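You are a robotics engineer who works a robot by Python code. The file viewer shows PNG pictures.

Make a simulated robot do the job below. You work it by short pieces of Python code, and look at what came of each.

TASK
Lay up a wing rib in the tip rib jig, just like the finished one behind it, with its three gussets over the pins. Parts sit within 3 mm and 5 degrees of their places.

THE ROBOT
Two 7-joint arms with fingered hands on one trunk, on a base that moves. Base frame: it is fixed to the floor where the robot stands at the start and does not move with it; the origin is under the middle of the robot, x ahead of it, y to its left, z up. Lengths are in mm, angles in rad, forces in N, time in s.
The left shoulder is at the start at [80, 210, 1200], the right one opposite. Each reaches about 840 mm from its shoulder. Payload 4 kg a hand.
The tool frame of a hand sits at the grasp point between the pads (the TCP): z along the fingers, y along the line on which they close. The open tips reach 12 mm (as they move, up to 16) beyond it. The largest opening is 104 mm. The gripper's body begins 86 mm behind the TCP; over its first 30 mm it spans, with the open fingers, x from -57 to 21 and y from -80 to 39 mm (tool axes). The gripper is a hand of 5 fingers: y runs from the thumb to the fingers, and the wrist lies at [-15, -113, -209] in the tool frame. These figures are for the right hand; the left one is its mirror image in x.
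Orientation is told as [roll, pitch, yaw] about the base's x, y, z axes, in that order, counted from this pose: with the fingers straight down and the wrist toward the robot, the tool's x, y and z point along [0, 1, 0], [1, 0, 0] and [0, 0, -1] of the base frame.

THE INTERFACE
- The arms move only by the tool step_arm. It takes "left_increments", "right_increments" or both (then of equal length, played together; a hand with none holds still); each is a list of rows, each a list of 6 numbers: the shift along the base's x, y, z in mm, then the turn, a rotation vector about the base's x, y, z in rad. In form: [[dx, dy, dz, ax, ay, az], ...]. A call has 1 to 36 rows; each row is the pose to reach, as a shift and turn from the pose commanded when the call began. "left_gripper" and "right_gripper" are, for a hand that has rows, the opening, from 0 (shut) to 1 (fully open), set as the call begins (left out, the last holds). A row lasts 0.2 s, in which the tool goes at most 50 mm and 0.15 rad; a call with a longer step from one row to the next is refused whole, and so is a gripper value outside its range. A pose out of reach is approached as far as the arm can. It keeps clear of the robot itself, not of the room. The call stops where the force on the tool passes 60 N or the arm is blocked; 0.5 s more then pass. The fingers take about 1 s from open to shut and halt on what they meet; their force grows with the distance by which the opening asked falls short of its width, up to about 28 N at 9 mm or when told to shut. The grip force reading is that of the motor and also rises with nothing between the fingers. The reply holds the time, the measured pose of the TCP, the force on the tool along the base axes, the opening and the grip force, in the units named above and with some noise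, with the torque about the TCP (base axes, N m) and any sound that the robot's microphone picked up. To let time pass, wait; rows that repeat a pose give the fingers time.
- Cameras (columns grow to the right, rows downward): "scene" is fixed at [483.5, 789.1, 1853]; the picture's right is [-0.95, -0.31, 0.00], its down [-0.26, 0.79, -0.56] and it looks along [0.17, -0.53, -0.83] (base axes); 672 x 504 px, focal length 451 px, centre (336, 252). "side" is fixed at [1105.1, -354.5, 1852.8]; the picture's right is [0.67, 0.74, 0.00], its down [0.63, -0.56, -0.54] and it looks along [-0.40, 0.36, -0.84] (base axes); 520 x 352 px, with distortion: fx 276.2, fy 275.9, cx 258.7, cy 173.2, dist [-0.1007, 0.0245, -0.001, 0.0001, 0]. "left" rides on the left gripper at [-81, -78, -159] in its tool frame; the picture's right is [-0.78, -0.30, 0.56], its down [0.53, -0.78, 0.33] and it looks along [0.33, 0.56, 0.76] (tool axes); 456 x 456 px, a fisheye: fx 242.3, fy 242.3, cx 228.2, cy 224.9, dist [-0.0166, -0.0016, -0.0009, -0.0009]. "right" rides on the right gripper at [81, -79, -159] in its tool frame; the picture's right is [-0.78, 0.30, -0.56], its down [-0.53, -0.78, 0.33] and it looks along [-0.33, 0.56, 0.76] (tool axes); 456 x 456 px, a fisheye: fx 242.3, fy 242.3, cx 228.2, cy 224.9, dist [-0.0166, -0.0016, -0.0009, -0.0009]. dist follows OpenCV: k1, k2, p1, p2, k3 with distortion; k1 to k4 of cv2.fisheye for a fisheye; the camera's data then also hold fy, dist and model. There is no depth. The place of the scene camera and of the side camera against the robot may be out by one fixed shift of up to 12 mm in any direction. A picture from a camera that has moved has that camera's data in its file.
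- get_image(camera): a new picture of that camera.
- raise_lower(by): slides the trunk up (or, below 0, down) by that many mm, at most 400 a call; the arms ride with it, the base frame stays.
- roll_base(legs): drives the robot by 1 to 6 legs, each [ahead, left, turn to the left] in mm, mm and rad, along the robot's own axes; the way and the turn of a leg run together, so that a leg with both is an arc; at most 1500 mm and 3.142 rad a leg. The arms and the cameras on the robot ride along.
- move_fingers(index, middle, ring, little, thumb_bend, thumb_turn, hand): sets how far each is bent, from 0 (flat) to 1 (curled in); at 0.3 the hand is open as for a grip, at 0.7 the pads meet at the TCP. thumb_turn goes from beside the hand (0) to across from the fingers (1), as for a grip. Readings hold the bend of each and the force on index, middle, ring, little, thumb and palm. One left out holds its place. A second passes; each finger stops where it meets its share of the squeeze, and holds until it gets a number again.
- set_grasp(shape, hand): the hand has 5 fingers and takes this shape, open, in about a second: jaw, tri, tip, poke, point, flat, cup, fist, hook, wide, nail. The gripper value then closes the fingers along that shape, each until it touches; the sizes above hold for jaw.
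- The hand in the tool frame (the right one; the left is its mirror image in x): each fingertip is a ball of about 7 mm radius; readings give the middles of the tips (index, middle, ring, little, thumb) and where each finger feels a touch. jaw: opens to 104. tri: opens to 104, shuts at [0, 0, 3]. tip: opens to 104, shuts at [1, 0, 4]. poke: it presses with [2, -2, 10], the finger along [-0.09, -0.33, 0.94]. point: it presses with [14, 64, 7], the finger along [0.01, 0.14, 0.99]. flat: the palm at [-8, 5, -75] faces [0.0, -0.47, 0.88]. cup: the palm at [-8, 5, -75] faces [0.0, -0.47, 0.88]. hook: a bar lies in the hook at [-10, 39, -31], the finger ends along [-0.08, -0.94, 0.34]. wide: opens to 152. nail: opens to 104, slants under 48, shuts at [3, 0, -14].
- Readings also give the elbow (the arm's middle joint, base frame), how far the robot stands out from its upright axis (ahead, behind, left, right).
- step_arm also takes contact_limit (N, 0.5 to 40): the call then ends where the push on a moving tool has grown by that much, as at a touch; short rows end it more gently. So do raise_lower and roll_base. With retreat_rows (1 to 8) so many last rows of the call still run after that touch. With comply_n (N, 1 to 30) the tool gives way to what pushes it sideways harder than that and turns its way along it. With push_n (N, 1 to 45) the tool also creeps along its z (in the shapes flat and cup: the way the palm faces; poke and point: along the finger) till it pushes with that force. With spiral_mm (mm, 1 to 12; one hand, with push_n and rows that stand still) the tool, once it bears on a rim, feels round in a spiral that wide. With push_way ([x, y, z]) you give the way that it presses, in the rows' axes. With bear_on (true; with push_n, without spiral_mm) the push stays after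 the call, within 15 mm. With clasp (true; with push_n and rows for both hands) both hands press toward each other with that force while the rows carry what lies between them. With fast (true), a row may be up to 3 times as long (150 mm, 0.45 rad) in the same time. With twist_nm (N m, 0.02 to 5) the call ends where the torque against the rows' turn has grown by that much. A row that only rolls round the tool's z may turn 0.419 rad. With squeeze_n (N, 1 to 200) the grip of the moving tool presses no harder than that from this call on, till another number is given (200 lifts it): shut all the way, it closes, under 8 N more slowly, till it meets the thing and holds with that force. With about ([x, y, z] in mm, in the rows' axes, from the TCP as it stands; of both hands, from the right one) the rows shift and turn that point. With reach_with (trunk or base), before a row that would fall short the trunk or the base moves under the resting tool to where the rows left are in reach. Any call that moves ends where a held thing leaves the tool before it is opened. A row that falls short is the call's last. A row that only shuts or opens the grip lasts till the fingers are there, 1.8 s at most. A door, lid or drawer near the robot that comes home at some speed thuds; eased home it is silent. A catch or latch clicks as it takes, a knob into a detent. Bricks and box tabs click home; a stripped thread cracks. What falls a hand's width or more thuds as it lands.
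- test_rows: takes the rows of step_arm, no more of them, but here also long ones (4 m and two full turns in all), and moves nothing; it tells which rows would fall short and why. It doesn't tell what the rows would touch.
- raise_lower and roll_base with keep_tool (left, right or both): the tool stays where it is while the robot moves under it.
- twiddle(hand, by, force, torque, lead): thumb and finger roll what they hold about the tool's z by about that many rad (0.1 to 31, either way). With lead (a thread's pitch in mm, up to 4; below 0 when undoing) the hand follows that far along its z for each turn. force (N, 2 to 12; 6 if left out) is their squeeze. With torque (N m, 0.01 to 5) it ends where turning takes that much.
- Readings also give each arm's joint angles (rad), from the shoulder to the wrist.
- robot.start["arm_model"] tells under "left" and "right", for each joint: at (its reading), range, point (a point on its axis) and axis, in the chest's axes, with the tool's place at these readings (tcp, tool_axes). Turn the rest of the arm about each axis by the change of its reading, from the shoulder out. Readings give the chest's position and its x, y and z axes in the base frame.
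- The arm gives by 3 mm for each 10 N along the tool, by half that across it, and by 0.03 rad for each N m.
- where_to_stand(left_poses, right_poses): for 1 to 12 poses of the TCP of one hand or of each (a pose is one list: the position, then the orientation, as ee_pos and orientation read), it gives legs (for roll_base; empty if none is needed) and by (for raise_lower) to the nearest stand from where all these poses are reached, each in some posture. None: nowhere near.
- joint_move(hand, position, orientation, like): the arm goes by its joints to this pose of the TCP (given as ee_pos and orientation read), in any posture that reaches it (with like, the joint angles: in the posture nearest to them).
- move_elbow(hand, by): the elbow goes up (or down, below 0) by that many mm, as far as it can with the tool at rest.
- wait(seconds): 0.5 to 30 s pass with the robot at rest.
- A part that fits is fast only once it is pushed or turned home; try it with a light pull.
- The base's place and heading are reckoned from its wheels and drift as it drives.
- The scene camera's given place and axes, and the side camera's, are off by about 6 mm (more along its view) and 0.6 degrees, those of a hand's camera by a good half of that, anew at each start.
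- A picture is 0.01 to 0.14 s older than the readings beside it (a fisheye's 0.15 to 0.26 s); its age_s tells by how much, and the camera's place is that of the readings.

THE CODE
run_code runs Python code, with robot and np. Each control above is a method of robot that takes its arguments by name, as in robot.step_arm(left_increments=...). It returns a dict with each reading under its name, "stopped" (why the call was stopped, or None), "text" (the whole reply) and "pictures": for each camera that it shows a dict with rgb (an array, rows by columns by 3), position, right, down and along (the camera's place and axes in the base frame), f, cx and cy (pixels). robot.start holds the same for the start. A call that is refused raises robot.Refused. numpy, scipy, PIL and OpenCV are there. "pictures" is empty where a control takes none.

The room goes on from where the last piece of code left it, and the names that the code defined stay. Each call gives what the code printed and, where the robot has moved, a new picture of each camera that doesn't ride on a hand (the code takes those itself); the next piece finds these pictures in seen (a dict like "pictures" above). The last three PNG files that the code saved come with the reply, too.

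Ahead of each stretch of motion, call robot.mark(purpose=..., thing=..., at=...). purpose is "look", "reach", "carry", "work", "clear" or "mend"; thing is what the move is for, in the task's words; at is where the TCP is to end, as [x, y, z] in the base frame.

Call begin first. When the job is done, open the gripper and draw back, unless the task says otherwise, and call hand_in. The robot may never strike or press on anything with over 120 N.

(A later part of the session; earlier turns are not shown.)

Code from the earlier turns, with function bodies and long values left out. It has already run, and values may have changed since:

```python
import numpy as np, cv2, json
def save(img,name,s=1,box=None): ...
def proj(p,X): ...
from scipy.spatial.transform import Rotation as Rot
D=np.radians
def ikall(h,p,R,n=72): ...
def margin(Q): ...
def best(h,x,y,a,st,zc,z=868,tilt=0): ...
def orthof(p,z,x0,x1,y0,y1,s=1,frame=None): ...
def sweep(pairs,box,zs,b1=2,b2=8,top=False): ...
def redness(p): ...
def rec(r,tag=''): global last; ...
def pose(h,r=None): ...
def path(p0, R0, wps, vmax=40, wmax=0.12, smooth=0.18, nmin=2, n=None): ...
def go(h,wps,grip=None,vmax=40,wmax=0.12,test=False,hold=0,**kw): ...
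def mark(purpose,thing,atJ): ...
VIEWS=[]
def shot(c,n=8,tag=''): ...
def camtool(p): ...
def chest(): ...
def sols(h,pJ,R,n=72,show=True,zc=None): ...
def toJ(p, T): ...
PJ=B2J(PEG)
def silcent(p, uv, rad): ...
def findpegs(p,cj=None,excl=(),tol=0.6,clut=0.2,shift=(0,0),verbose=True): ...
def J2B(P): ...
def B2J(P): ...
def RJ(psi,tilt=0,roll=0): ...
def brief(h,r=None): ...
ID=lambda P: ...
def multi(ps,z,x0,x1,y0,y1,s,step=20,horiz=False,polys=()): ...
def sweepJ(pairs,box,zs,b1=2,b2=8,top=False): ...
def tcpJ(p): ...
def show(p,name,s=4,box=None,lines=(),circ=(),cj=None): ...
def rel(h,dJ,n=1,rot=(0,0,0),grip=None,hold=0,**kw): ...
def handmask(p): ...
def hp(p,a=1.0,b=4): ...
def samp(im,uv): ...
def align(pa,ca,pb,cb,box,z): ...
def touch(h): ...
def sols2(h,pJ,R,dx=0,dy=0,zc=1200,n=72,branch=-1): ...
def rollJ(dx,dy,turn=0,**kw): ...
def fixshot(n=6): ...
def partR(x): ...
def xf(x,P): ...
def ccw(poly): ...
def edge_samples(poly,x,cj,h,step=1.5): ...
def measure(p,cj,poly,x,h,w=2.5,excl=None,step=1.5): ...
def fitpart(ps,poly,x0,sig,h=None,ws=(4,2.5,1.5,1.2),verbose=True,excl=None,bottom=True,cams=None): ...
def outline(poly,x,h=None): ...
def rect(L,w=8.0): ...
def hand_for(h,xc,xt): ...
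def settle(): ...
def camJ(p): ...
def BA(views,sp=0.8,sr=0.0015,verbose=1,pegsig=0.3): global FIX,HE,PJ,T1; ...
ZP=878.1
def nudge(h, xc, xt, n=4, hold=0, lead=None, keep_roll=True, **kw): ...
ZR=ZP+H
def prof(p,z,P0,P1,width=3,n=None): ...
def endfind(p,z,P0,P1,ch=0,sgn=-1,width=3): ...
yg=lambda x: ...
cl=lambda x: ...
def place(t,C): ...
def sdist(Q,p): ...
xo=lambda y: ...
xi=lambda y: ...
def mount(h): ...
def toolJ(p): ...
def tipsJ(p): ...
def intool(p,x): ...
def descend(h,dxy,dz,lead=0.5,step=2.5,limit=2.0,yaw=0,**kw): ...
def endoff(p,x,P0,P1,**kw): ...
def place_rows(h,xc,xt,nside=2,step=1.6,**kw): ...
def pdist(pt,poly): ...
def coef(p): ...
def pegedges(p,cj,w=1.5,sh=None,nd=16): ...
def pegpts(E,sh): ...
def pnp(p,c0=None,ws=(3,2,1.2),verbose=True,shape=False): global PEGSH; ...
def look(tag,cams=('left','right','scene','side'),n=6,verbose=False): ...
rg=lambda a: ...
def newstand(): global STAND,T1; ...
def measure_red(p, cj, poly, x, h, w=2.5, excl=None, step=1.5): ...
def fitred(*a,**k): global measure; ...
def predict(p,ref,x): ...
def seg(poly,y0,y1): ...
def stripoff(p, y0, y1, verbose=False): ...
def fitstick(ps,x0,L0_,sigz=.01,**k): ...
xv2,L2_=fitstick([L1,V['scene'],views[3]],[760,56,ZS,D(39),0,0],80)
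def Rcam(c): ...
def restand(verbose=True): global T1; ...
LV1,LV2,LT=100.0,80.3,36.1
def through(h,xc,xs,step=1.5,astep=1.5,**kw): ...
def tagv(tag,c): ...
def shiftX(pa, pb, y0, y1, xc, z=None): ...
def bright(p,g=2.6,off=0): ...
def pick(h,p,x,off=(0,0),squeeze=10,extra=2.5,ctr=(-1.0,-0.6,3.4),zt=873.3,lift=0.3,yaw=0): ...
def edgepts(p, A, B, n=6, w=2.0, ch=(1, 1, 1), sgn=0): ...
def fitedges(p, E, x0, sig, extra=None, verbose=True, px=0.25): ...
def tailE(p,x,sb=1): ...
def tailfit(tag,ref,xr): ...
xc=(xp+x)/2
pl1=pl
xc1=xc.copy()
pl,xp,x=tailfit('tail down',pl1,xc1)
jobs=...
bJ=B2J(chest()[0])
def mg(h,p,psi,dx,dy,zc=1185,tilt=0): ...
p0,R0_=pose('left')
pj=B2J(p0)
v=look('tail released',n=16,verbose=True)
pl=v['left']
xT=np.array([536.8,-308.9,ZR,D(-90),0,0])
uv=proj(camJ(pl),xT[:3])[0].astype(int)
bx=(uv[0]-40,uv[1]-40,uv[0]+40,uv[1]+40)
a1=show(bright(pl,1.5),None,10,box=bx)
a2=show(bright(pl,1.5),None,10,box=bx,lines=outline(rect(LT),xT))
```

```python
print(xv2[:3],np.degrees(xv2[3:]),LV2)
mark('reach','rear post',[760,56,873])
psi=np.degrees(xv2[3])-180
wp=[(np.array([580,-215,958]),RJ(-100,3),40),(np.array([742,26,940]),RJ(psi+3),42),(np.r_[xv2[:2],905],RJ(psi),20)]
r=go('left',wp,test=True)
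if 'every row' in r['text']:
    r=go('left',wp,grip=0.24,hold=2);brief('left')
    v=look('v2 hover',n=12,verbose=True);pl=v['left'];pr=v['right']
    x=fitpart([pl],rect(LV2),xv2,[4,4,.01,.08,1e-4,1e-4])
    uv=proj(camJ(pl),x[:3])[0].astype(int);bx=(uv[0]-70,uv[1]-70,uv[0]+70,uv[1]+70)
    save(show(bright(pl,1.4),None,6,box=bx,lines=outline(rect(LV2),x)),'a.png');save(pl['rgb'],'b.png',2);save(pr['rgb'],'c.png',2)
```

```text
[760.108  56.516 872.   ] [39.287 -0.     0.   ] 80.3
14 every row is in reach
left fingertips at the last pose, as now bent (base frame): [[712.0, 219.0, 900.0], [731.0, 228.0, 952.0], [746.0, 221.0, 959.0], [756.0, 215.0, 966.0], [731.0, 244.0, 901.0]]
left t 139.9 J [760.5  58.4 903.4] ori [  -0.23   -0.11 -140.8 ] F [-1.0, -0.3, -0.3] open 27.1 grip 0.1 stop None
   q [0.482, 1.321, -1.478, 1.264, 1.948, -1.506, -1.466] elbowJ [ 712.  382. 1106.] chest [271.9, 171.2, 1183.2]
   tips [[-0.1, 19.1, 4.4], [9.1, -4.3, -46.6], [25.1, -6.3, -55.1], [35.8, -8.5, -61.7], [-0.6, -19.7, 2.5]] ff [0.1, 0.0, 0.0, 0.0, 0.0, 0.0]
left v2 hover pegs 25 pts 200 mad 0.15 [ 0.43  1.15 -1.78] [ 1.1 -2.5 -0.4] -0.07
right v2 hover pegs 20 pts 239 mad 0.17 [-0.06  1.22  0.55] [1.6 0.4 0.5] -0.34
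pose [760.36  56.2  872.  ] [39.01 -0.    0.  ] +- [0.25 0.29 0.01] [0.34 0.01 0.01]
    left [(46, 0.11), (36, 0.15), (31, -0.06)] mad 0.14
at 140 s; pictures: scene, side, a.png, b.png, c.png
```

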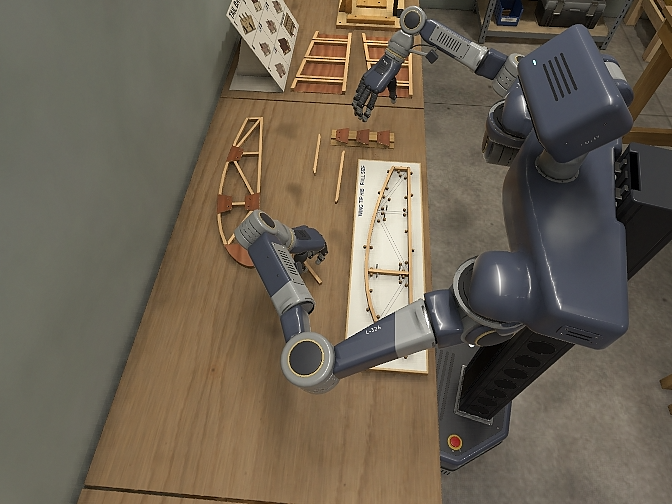

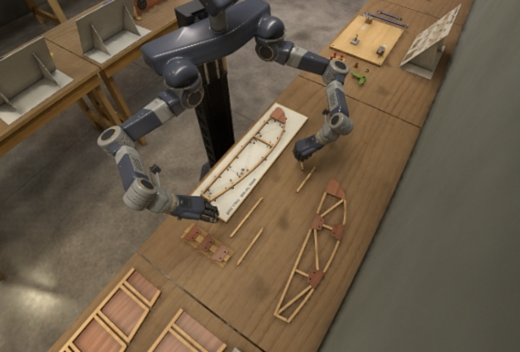

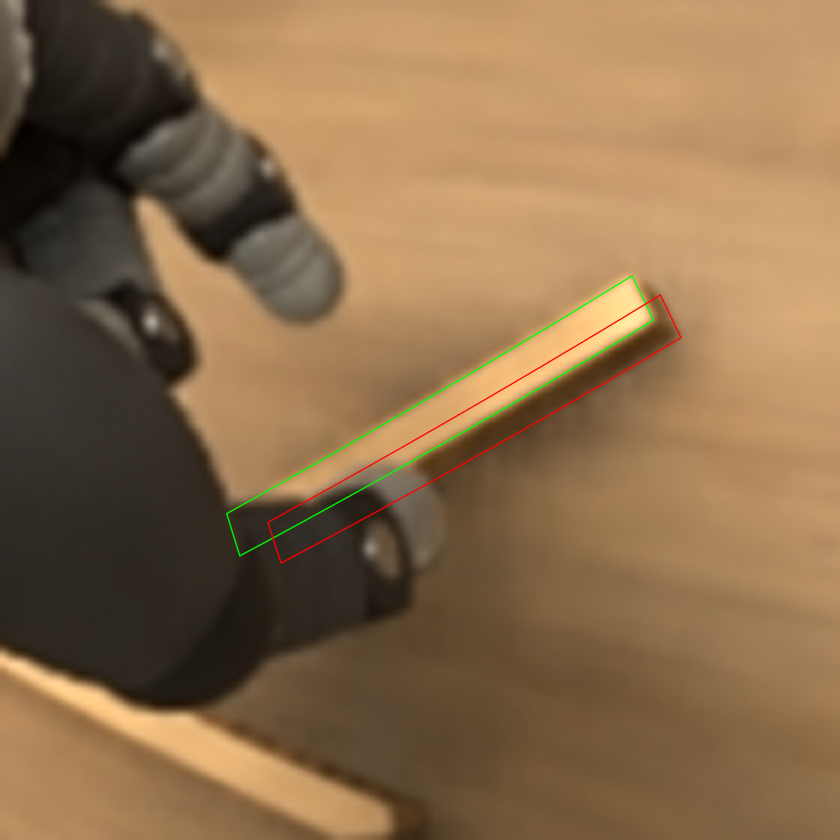

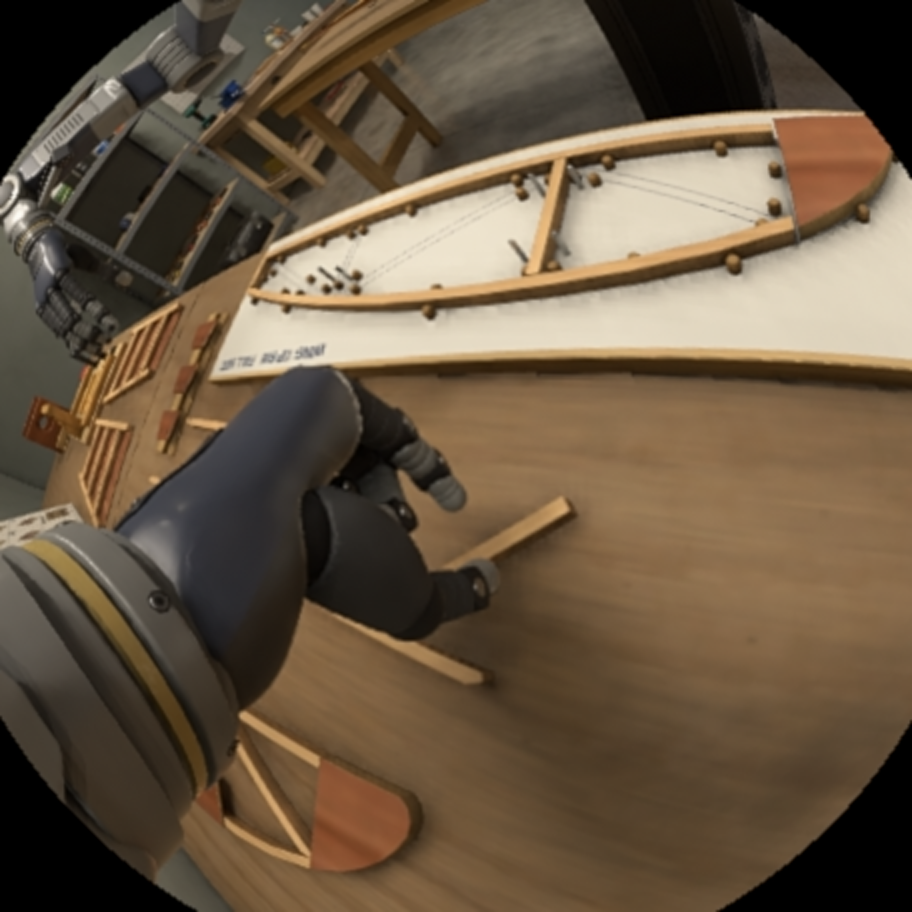

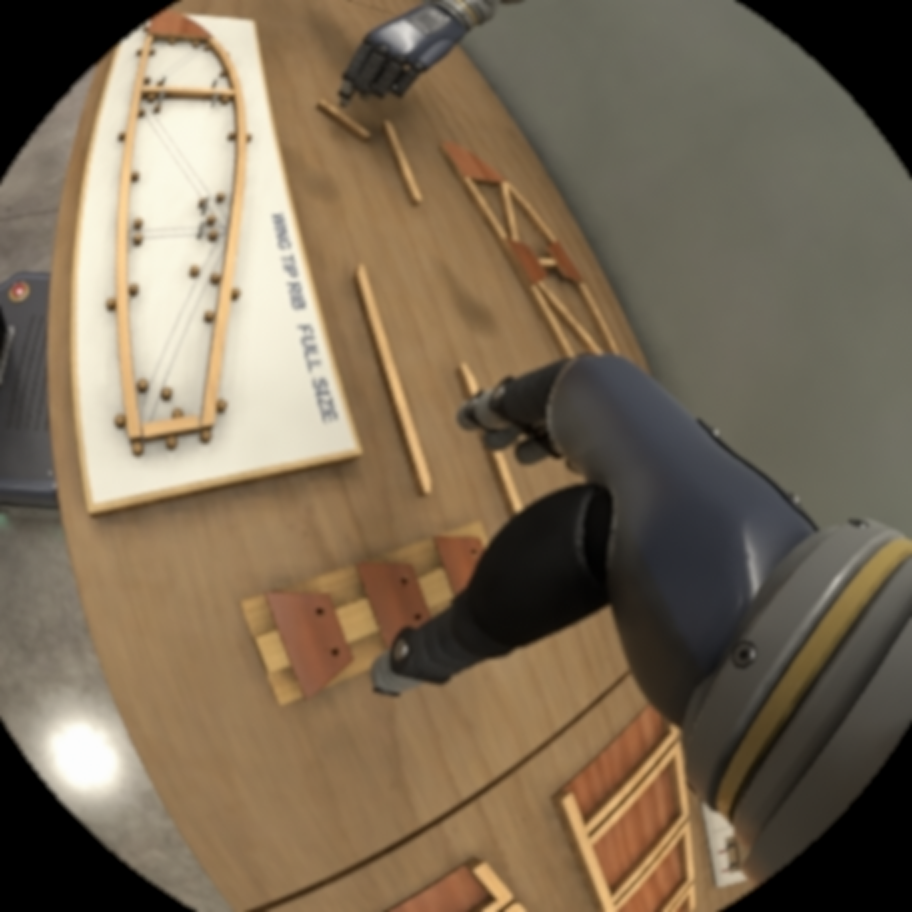

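```python
xv=x.copy();pv=pl
t,R=toolJ(pl);print(t)
d=xv[:3]-(t+R@np.array([-0.5,0.2,3.4]));dyaw=(xv[3]-np.pi)-np.arctan2(R[1,1],R[0,1]);print(d,np.degrees(dyaw))
p0,R0_=pose('left');pj=B2J(p0);Rn=Rot.from_euler('z',dyaw).as_matrix()@R0_
dz=873.3-t[2]
r=go('left',[(pj+[d[0],d[1],dz*0.6],Rn,9),(pj+[d[0],d[1],dz],Rn,4)]);brief('left')
r=rel('left',[0,0,0],1,hold=1,grip=0.0,squeeze_n=8);brief('left');touch('left')
pl=look('v2 gripped',cams=('left',),n=16,verbose=True)['left'];print(toolJ(pl)[0])
x=fitpart([bright(pl,1.5)],rect(LV2),xv,[3,3,.01,.1,1e-4,1e-4]);print(intool(pl,x))
uv=proj(camJ(pl),x[:3])[0].astype(int);bx=(uv[0]-60,uv[1]-60,uv[0]+60,uv[1]+60)
save(show(bright(pl,1.8),None,7,box=bx,lines=outline(rect(LV2),x)),'a.png')
```

```text
[761.297  59.276 905.52 ]
[ -0.453  -3.338 -30.122] -0.17146525202163768
left t 141.6 J [759.6  54.7 872.6] ori [  -0.23   -0.11 -140.8 ] F [-0.2, 0.2, 0.6] open 27.1 grip 0.0 stop None
   q [0.466, 1.274, -1.52, 1.225, 1.92, -1.459, -1.513] elbowJ [ 708.  381. 1091.] chest [271.9, 171.4, 1182.7]
   tips [[-0.1, 19.1, 4.4], [9.1, -4.3, -46.6], [25.1, -6.3, -55.1], [35.8, -8.5, -61.7], [-0.6, -19.7, 2.5]] ff [0.1, 0.1, 0.0, 0.0, 0.0, 0.0]
left t 143.7 J [759.4  54.4 872.3] ori [  -0.23   -0.11 -140.8 ] F [0.4, 0.5, 0.1] open 5.8 grip 7.6 stop None
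   q [0.466, 1.272, -1.52, 1.225, 1.92, -1.459, -1.511] elbowJ [ 708.  381. 1091.] chest [271.9, 171.3, 1182.7]
   tips [[-1.2, 8.2, 4.1], [7.4, -3.6, -54.2], [24.3, -7.4, -60.4], [35.9, -8.1, -66.5], [0.0, -10.0, 3.3]] ff [6.4, 0.1, 0.0, 0.0, 6.4, 0.0]
['left_mean force: [0.16, -0.05, 0.33]', 'left_ft_torque: [0.0, 0.01, -0.01]', 'left_touch: [[-0.7, 3.3, 3.8], -, -, -, [0.6, -5.6, 3.4]]'] []
left v2 gripped pegs 28 pts 213 mad 0.2 [ 1.48 -0.12 -1.75] [ 0.9 -2.2 -1.4] -0.13
[761.176  55.322 873.035]
pose [759.82  56.42 872.  ] [35.95 -0.    0.  ] +- [0.2  0.25 0.01] [0.36 0.01 0.01]
    left [(41, 0.08), (37, 0.01), (36, 0.17)] mad 0.13
(array([-1.707,  0.352,  1.041]), array([[ 0.058, -0.998, -0.003],
       [-0.998, -0.058,  0.004],
       [-0.005,  0.002, -1.   ]]))
at 144 s; pictures: scene, side, a.png
```

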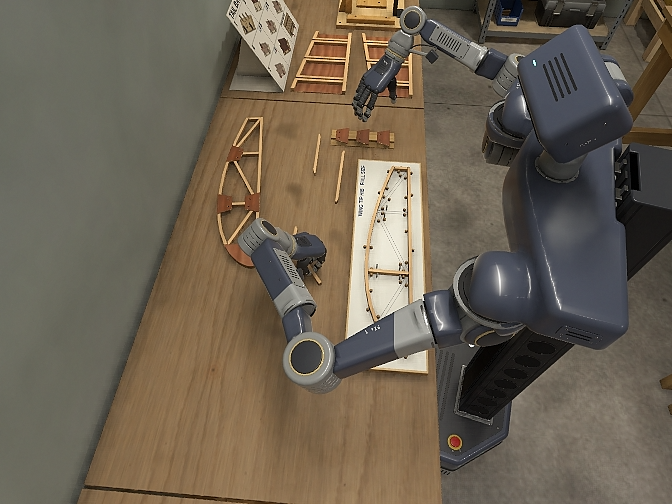

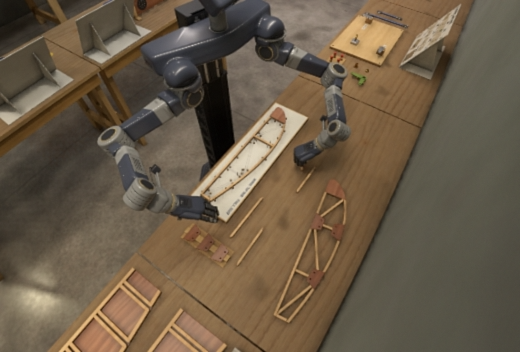

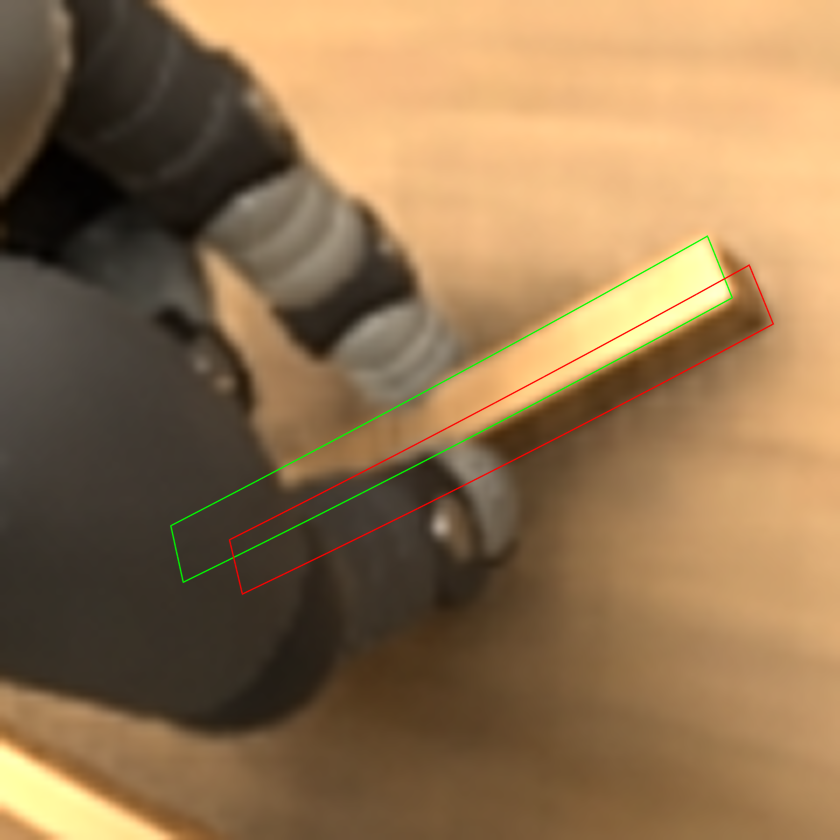

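```python
pg=pl;xg=x.copy()
PIN0=np.array([[538,38.5],[538,64.5],[597,38.5],[597,64.5],[581,-129],[576,-154.5]],float)
rows=[]
for i,p in enumerate(VIEWS):
    if p['cam']!='left' or 'J' not in p: continue
    c=camJ(p);d=[np.linalg.norm(np.r_[q,890]-c['position']) for q in PIN0[[0,2,4]]]
    print(i,p.get('tag'),c['position'].round(0),np.round(d),len(p.get('E',[])),proj(c,np.c_[PIN0[[0,2,4]],[890]*3]).round(0).tolist())
```

```text
0 None [ 354.  180. 1343.] [509. 533. 593.] 0 [[357.0, 190.0], [337.0, 175.0], [386.0, 129.0]]
2  [ 628.  191. 1342.] [485. 478. 555.] 0 [[458.0, 280.0], [439.0, 258.0], [484.0, 198.0]]
5 bot hover [ 653.  558. 1095.] [570. 561. 720.] 0 [[251.0, 39.0], [229.0, 54.0], [215.0, 39.0]]
6 bot low [ 644.  547. 1047.] [543. 535. 697.] 0 [[248.0, 19.0], [224.0, 34.0], [213.0, 20.0]]
7 bot low settled [ 644.  547. 1044.] [542. 534. 697.] 0 [[247.0, 18.0], [223.0, 33.0], [212.0, 20.0]]
9 bot touch [ 644.  548. 1036.] [540. 532. 695.] 0 [[244.0, 15.0], [221.0, 30.0], [210.0, 17.0]]
10 bot gripped [ 644.  548. 1036.] [540. 532. 695.] 0 [[244.0, 15.0], [221.0, 30.0], [210.0, 17.0]]
11 bot lifted [ 621.  503. 1109.] [520. 514. 670.] 0 [[285.0, 39.0], [260.0, 52.0], [247.0, 30.0]]
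12 bot hover jig [ 435. -157. 1074.] [287. 313. 236.] 0 [[170.0, 290.0], [162.0, 248.0], [277.0, 177.0]]
14 bot low jig [ 435. -155. 1060.] [277. 304. 225.] 241 [[161.0, 291.0], [154.0, 247.0], [270.0, 170.0]]
16 bot down [ 436. -156. 1050.] [271. 299. 217.] 234 [[155.0, 289.0], [148.0, 245.0], [266.0, 165.0]]
18 top hover [ 755.  453. 1051.] [495. 472. 628.] 0 [[268.0, 21.0], [245.0, 37.0], [216.0, 30.0]]
20 top gripped [ 751.  449. 1035.] [485. 462. 620.] 0 [[263.0, 15.0], [240.0, 32.0], [211.0, 26.0]]
22 top lifted [ 698.  377. 1109.] [433. 415. 563.] 0 [[328.0, 52.0], [300.0, 68.0], [267.0, 40.0]]
24 top hover jig [ 521. -139. 1065.] [250. 260. 185.] 388 [[196.0, 399.0], [174.0, 348.0], [320.0, 257.0]]
26 top low jig [ 525. -141. 1059.] [247. 257. 178.] 0 [[191.0, 397.0], [171.0, 344.0], [323.0, 258.0]]
28 top down [ 525. -143. 1052.] [243. 253. 172.] 339 [[185.0, 398.0], [164.0, 345.0], [317.0, 256.0]]
30 top released [ 524. -142. 1052.] [243. 253. 172.] 341 [[185.0, 397.0], [164.0, 344.0], [317.0, 254.0]]
32 top press hover [ 475. -305. 1075.] [395. 409. 277.] 298 [[118.0, 412.0], [105.0, 378.0], [167.0, 336.0]]
34 top pressed [ 478. -304. 1064.] [389. 403. 268.] 296 [[112.0, 415.0], [100.0, 380.0], [160.0, 339.0]]
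36 nose hover [ 886.  258. 1059.] [445. 400. 521.] 0 [[519.0, 60.0], [502.0, 57.0], [443.0, 3.0]]
38 nose hover2 [ 886.  258. 1059.] [445. 400. 521.] 0 [[519.0, 60.0], [502.0, 57.0], [443.0, 3.0]]
39 nose low [ 886.  258. 1044.] [439. 394. 516.] 0 [[520.0, 54.0], [503.0, 49.0], [442.0, -4.0]]
40 nose gripped [ 890.  259. 1036.] [441. 395. 518.] 0 [[520.0, 51.0], [504.0, 46.0], [443.0, -6.0]]
41 nose hover jig [ 495.  332. 1069.] [346. 359. 502.] 124 [[167.0, 173.0], [143.0, 206.0], [126.0, 158.0]]
43 nose low jig [ 493.  330. 1062.] [342. 354. 498.] 109 [[164.0, 175.0], [140.0, 208.0], [123.0, 160.0]]
44 nose down [ 493.  330. 1055.] [338. 350. 495.] 120 [[160.0, 173.0], [136.0, 206.0], [121.0, 158.0]]
45 nose down2 [ 493.  330. 1054.] [338. 350. 495.] 125 [[160.0, 172.0], [136.0, 206.0], [120.0, 158.0]]
46 after nose [ 577.  301. 1126.] [356. 354. 491.] 231 [[255.0, 142.0], [226.0, 170.0], [193.0, 124.0]]
48 v1 hover [ 733.  259. 1048.] [334. 303. 445.] 0 [[538.0, 107.0], [507.0, 90.0], [471.0, 21.0]]
49 v1 gripped [ 734.  260. 1035.] [330. 299. 443.] 0 [[540.0, 99.0], [509.0, 81.0], [470.0, 15.0]]
50 v1 hover jig [ 465.  121. 1066.] [208. 236. 328.] 240 [[270.0, 242.0], [218.0, 267.0], [206.0, 144.0]]
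52 v1 toe [ 468.  128. 1058.] [202. 230. 327.] 229 [[264.0, 239.0], [213.0, 269.0], [197.0, 147.0]]
54 v1 toe2 [ 480.  140. 1058.] [205. 229. 333.] 238 [[262.0, 235.0], [214.0, 271.0], [186.0, 157.0]]
56 v1 in [ 486.  138. 1056.] [201. 223. 329.] 247 [[256.0, 236.0], [204.0, 271.0], [181.0, 155.0]]
58 v1 in2 [ 486.  138. 1052.] [197. 220. 326.] 248 [[253.0, 235.0], [201.0, 270.0], [179.0, 153.0]]
60 v1 push [ 490.  138. 1053.] [197. 219. 326.] 252 [[257.0, 233.0], [204.0, 269.0], [181.0, 152.0]]
62 v1 released [ 487.  138. 1053.] [197. 220. 326.] 249 [[255.0, 234.0], [202.0, 270.0], [180.0, 153.0]]
63 tail hover [ 886.  231. 1033.] [423. 376. 493.] 0 [[370.0, -26.0], [357.0, -13.0], [279.0, -11.0]]
64 tail hover2 [ 886.  231. 1033.] [423. 376. 493.] 0 [[370.0, -26.0], [357.0, -13.0], [279.0, -11.0]]
65 tail gripped [ 886.  230. 1022.] [419. 371. 490.] 0 [[367.0, -32.0], [353.0, -19.0], [276.0, -15.0]]
66 tail gripped2 [ 887.  229. 1021.] [419. 371. 489.] 0 [[367.0, -33.0], [354.0, -20.0], [276.0, -16.0]]
67 tail gripped3 [ 887.  229. 1021.] [419. 371. 489.] 0 [[367.0, -33.0], [354.0, -20.0], [276.0, -16.0]]
69 tail gripped3 [ 887.  229. 1021.] [419. 371. 489.] 0 [[367.0, -33.0], [354.0, -20.0], [276.0, -16.0]]
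70 tail hover [ 420. -220. 1056.] [329. 355. 249.] 97 [[318.0, 550.0], [271.0, 549.0], [250.0, 462.0]]
72 tail hover [ 420. -220. 1056.] [329. 355. 249.] 100 [[318.0, 550.0], [271.0, 549.0], [250.0, 462.0]]
73 tail low [ 422. -217. 1050.] [323. 349. 242.] 82 [[332.0, 550.0], [283.0, 553.0], [256.0, 468.0]]
74 tail down [ 421. -218. 1036.] [317. 344. 234.] 75 [[321.0, 556.0], [272.0, 557.0], [242.0, 474.0]]
75 tail released [ 434. -211. 1085.] [333. 356. 257.] 144 [[357.0, 526.0], [308.0, 533.0], [278.0, 443.0]]
77 v2 hover [ 772.  175. 1068.] [324. 284. 401.] 200 [[268.0, 90.0], [259.0, 123.0], [170.0, 135.0]]
79 v2 gripped [ 772.  172. 1035.] [306. 263. 384.] 213 [[259.0, 71.0], [248.0, 104.0], [158.0, 124.0]]
at 144 s; pictures: none, as the robot has not moved
```

```python
def pintiles(k,idx,pins=None,ztop=900,s=9,r=17,g=1.3,draw=True):
    pins=PIN0 if pins is None else pins;out=[]
    for i in idx:
        p=VIEWS[i] if isinstance(i,int) else i;c=camJ(p);uv=proj(c,np.r_[pins[k][:2],889])[0].astype(int)
        bx=(uv[0]-r,uv[1]-r,uv[0]+r,uv[1]+r)
        if min(bx)<0 or max(bx)>456: out.append(np.zeros((2*r*s,2*r*s,3),np.uint8));continue
        im=show(bright(p,g),None,s,box=bx)
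        if draw:
            for z,col in ((ZP,(0,255,0)),(ztop,(255,0,0))):
                q=(proj(c,np.r_[pins[k][:2],z])[0]-bx[:2]+.5)*s-.5;cv2.circle(im,(int(q[0]),int(q[1])),2,col,-1)
        cv2.putText(im,'%d:%s'%(k,i if isinstance(i,int) else p['tag']),(3,14),0,.5,(0,0,255),1);out.append(im)
    return np.hstack(out)
save(np.vstack([pintiles(k,[16,28,50,62,77]) for k in range(4)]),'a.png')
save(np.vstack([pintiles(k,[16,28,34,62,75]) for k in (4,5)]),'b.png')
```

```text
at 144 s; pictures: a.png, b.png
```

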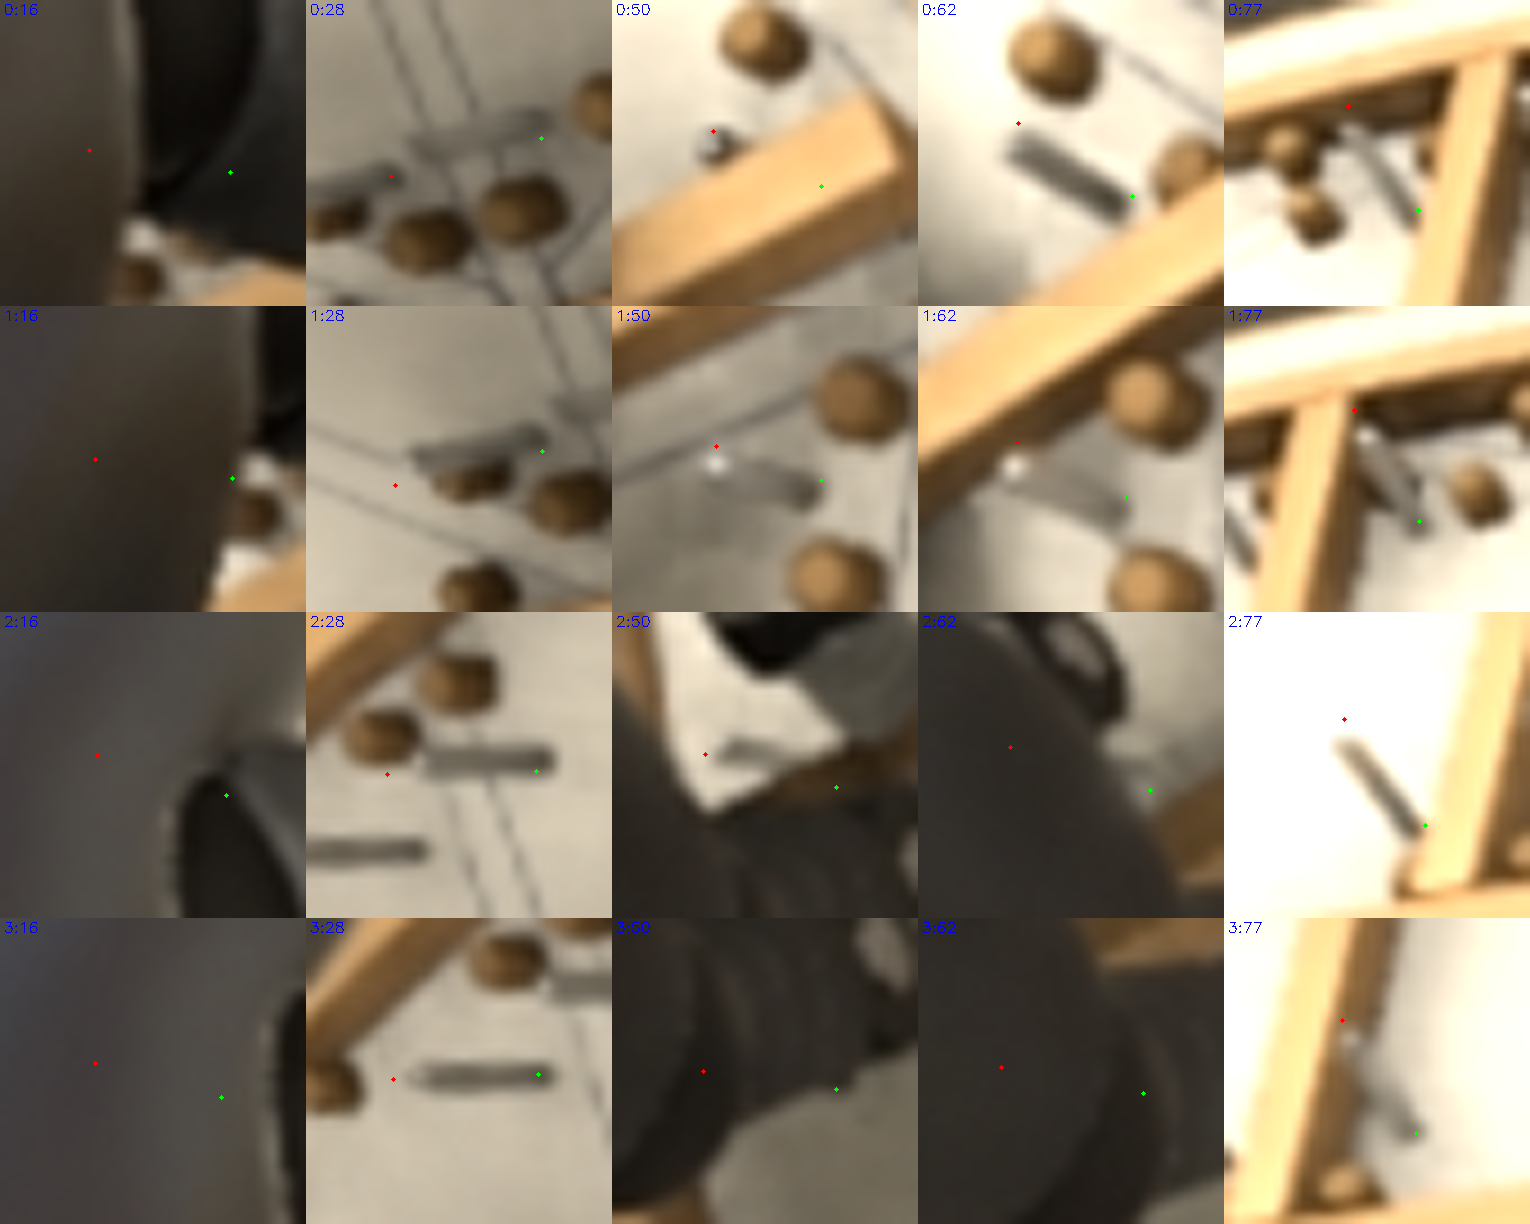

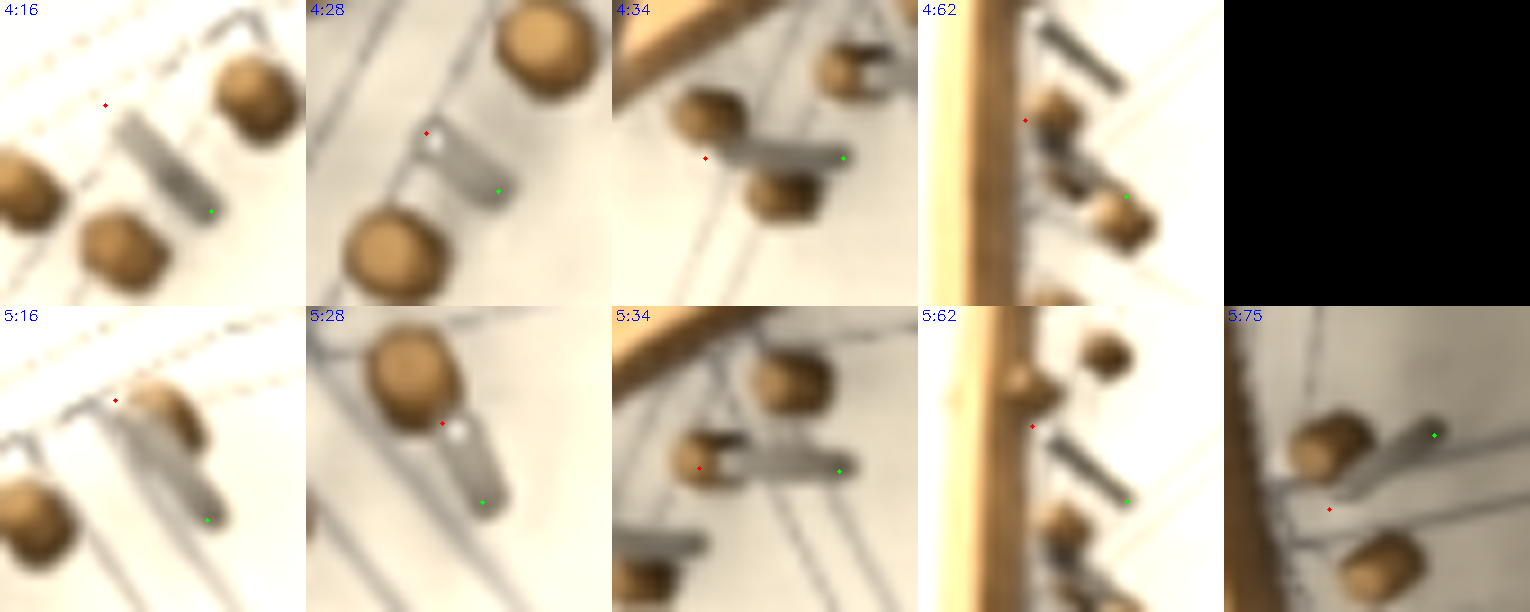

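```python
print(xi(-152.05),xi(-144.05))
XV2=np.array([(518.2+xi(-152.05))/2,-148.05,ZR,D(90),0,0]);print(XV2)
mark('carry','rear post',[560,-148,891])
xt=XV2.copy();xt[2]=913;xt[1]+=0.7
w=hand_for('left',xg,xt);p0,R0_=pose('left');pj=B2J(p0)
wp=[(pj+[0,0,18],R0_,9),(pj+[-22,-24,60],RJ(-134),25),(w[0]+[18,22,20],RJ(-90),38),(w[0],w[1],12)]
r=go('left',wp,hold=2);brief('left');touch('left')
def stickview(tag,ref,xr,poly,sig=(1.5,1.5,.6,.06,.05,.02),cams=('left',),g=1.4,bx=(150,190,330,330),s=6,extra=()):
    v=look(tag,cams=cams,n=16,verbose=True);p=v['left'];xp=predict(p,ref,xr);print('pred',xp[:3].round(2),np.degrees(xp[3:]).round(2))
    x=fitpart([bright(p,g)],poly,xp,sig);print('intool',intool(p,x)[0].round(2))
    save(show(bright(p,g),None,s,box=bx,lines=outline(poly,x)+list(extra)),'a.png');return v,xp,x
v,xp,x=stickview('v2 hover jig',pg,xg,rect(LV2));pl=v['left'];print(stripoff(pl,-190,-110))
print(xf(x,[[0,LV2/2,-12],[0,-LV2/2,-12]]))
```

```text
599.7381527986597 601.3956464134469
[ 558.969 -148.05   890.1      1.571    0.       0.   ]
left t 147.6 J [ 559.  -148.   913.7] ori [  0.06  -0.11 -86.94] F [1.3, 0.5, -0.1] open 4.2 grip 8.0 stop None
   q [-0.073, 1.461, -1.681, 1.735, 1.045, -0.944, 0.689] elbowJ [ 723.  222. 1149.] chest [271.9, 169.7, 1179.2]
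   tips [[-1.2, 8.2, 4.1], [8.9, -2.1, -58.3], [25.6, -4.0, -65.7], [37.2, -5.5, -71.2], [0.0, -10.0, 3.3]] ff [7.0, 0.0, 0.0, 0.0, 7.0, 0.0]
['left_mean force: [-0.11, -0.15, 0.23]', 'left_ft_torque: [0.0, 0.0, 0.02]', 'left_touch: [[-0.7, 3.8, 3.8], -, -, -, [0.0, -3.8, 3.0]]'] []
left v2 hover jig pegs 21 pts 178 mad 0.16 [ 0.73  0.57 -0.61] [-0.4 -0.9 -1. ] 0.02
pred [ 559.39 -148.    913.26] [89.75 -0.19 -0.18]
pose [ 559.27 -148.24  913.28] [90.13  0.14  0.19] +- [0.51 0.41 0.58] [1.16 2.12 0.93]
    left [(23, 0.09), (28, 0.06), (27, -0.07)] mad 0.11
intool [-1.79  0.6   1.  ]
[(np.float64(0.78), 82), (np.float64(-0.43), 40)]
[[ 519.09  -148.371  901.383]
 [ 599.39  -148.187  901.181]]
at 148 s; pictures: scene, side, a.png
```

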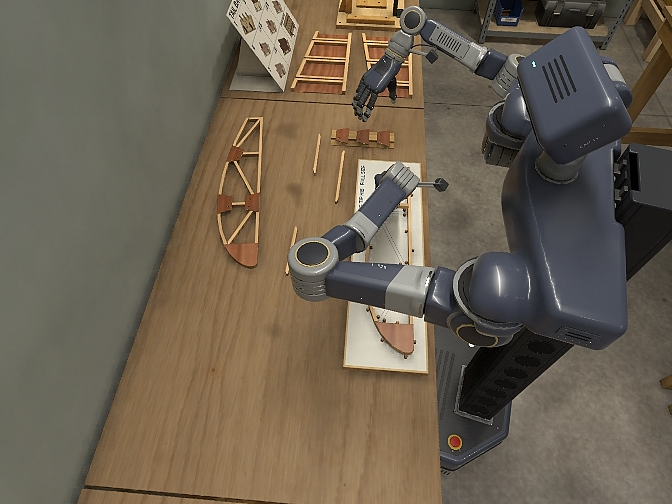

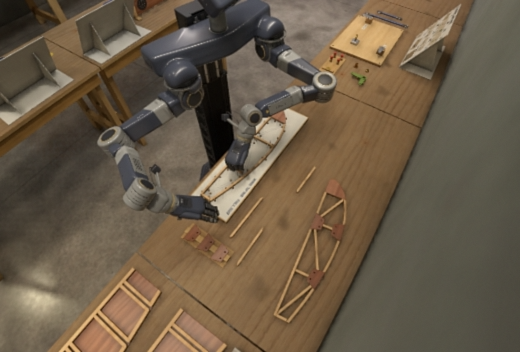

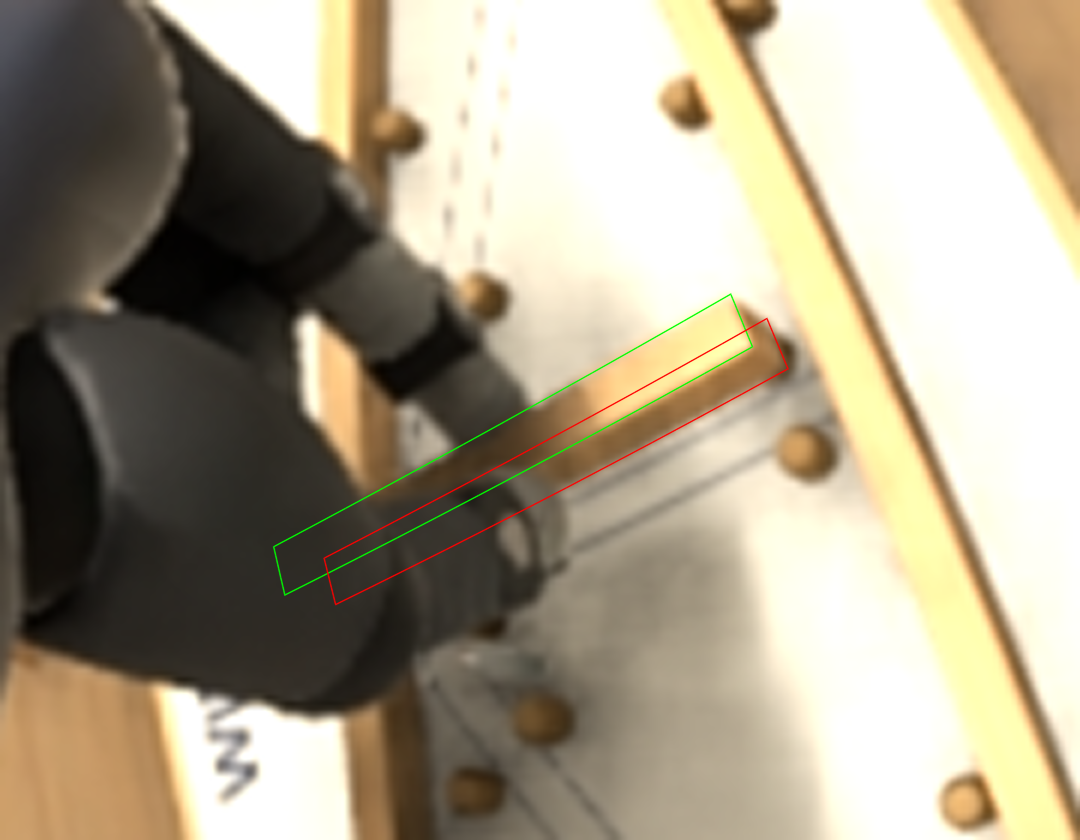

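```python
xc=(x+xp)/2;ph=pl;xh=xc.copy()
r=descend('left',(558.45-xc[0],-147.8-xc[1]),ZR-1.5-xc[2],lead=0.25,step=2.0,limit=1.5,yaw=D(90)-xc[3]);brief('left');touch('left')
v,xp,x=stickview('v2 down',ph,xh,rect(LV2));pl=v['left'];print(xf(x,[[0,LV2/2,0],[0,-LV2/2,0]]))
```

```text
left t 150.3 J [ 559.3 -149.7  896.6] ori [  0.11  -0.06 -87.12] F [-0.1, 0.2, 0.0] open 4.2 grip 7.9 stop stopped in row 11 (left hand): the force on the tool changed by as much as was asked; the commanded pose now lies on the row's line, as far along as the tool got
   q [-0.075, 1.419, -1.707, 1.723, 0.997, -0.925, 0.698] elbowJ [ 727.  223. 1135.] chest [272.0, 169.6, 1179.2]
   tips [[-1.2, 8.2, 4.1], [8.9, -2.1, -58.3], [25.6, -4.0, -65.7], [37.2, -5.5, -71.2], [0.0, -10.0, 3.3]] ff [6.9, 0.0, 0.0, 0.0, 7.2, 0.0]
['left_ft_torque: [0.03, -0.03, 0.03]', 'left_touch: [[-1.2, 3.4, 3.9], -, -, -, [-0.2, -4.7, 2.2]]'] []
left v2 down pegs 20 pts 147 mad 0.17 [ 0.    1.27 -1.77] [-0.3  0.3 -0.8] 0.06
pred [ 558.02 -148.84  896.34] [89.94  0.    0.04]
pose [ 558.57 -148.86  896.39] [91.55 -0.15  0.05] +- [0.49 0.42 0.58] [1.24 2.2  1.07]
    left [(23, 0.16), (31, 0.04), (12, -0.58)] mad 0.19
intool [-1.17  0.54  0.96]
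[[ 518.432 -149.944  896.284]
 [ 598.702 -147.769  896.499]]
at 150 s; pictures: scene, side, a.png
```

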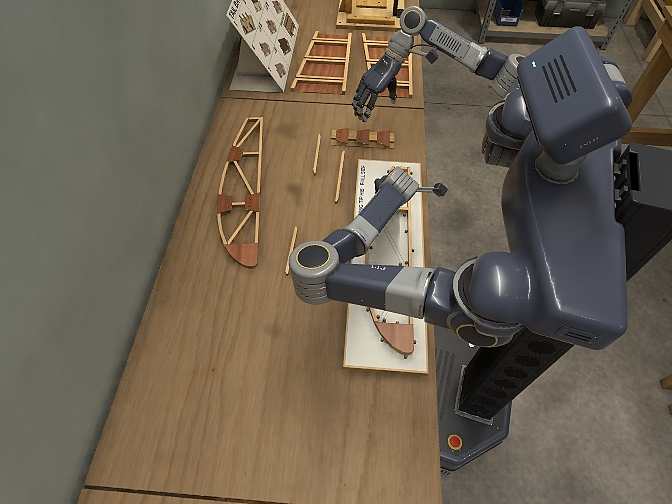

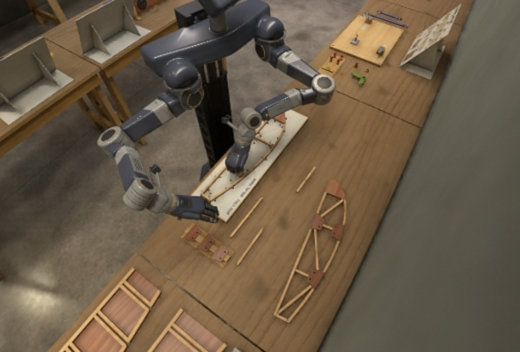

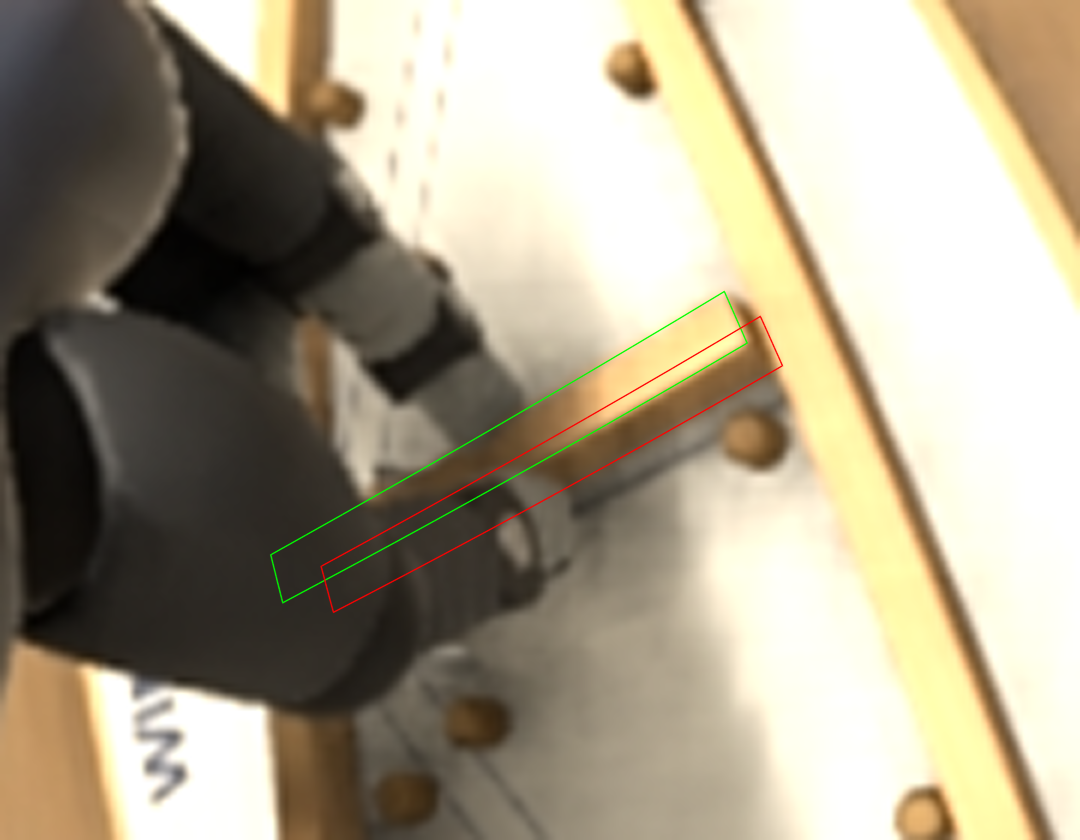

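```python
ph=pl;xh=x.copy()
xt=xh.copy();xt[1]=-147.8;xt[3]=D(90.2);xt[2]=ZR-1.5
r=place_rows('left',xh,xt,nside=1,step=1.6,contact_limit=2.0);brief('left');touch('left')
v,xp,x=stickview('v2 down2',ph,xh,rect(LV2));pl=v['left'];print(xf(x,[[0,LV2/2,0],[0,-LV2/2,0]]))
```

```text
left t 152.4 J [ 559.1 -147.9  891.9] ori [ -0.11  -0.17 -88.03] F [0.0, -0.8, -0.1] open 4.1 grip 8.2 stop stopped in row 6 (left hand): the force on the tool changed by as much as was asked; the commanded pose now lies on the row's line, as far along as the tool got
   q [-0.07, 1.405, -1.716, 1.717, 0.995, -0.909, 0.672] elbowJ [ 722.  225. 1133.] chest [272.0, 169.6, 1179.2]
   tips [[-1.2, 8.2, 4.1], [8.9, -2.1, -58.3], [25.6, -4.0, -65.7], [37.2, -5.5, -71.2], [0.0, -10.0, 3.3]] ff [7.2, 0.0, 0.0, 0.1, 7.1, 0.0]
['left_ft_torque: [-0.01, 0.0, -0.01]', 'left_touch: [[-1.6, 4.2, 3.6], -, -, -, [-0.3, -3.2, 3.8]]'] []
left v2 down2 pegs 18 pts 144 mad 0.15 [-0.52  0.95 -0.89] [-0.2  0.9 -1.4] 0.07
pred [ 558.41 -147.49  890.3 ] [90.53 -0.02 -0.04]
pose [ 558.66 -147.65  890.3 ] [89.91 -0.28 -0.15] +- [0.56 0.41 0.58] [1.3  2.44 0.99]
    left [(23, -0.19), (32, -0.03), (13, 0.02)] mad 0.14
intool [-0.93  0.71  0.98]
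[[ 518.513 -147.59   890.104]
 [ 598.812 -147.717  890.494]]
at 152 s; pictures: scene, side, a.png
```

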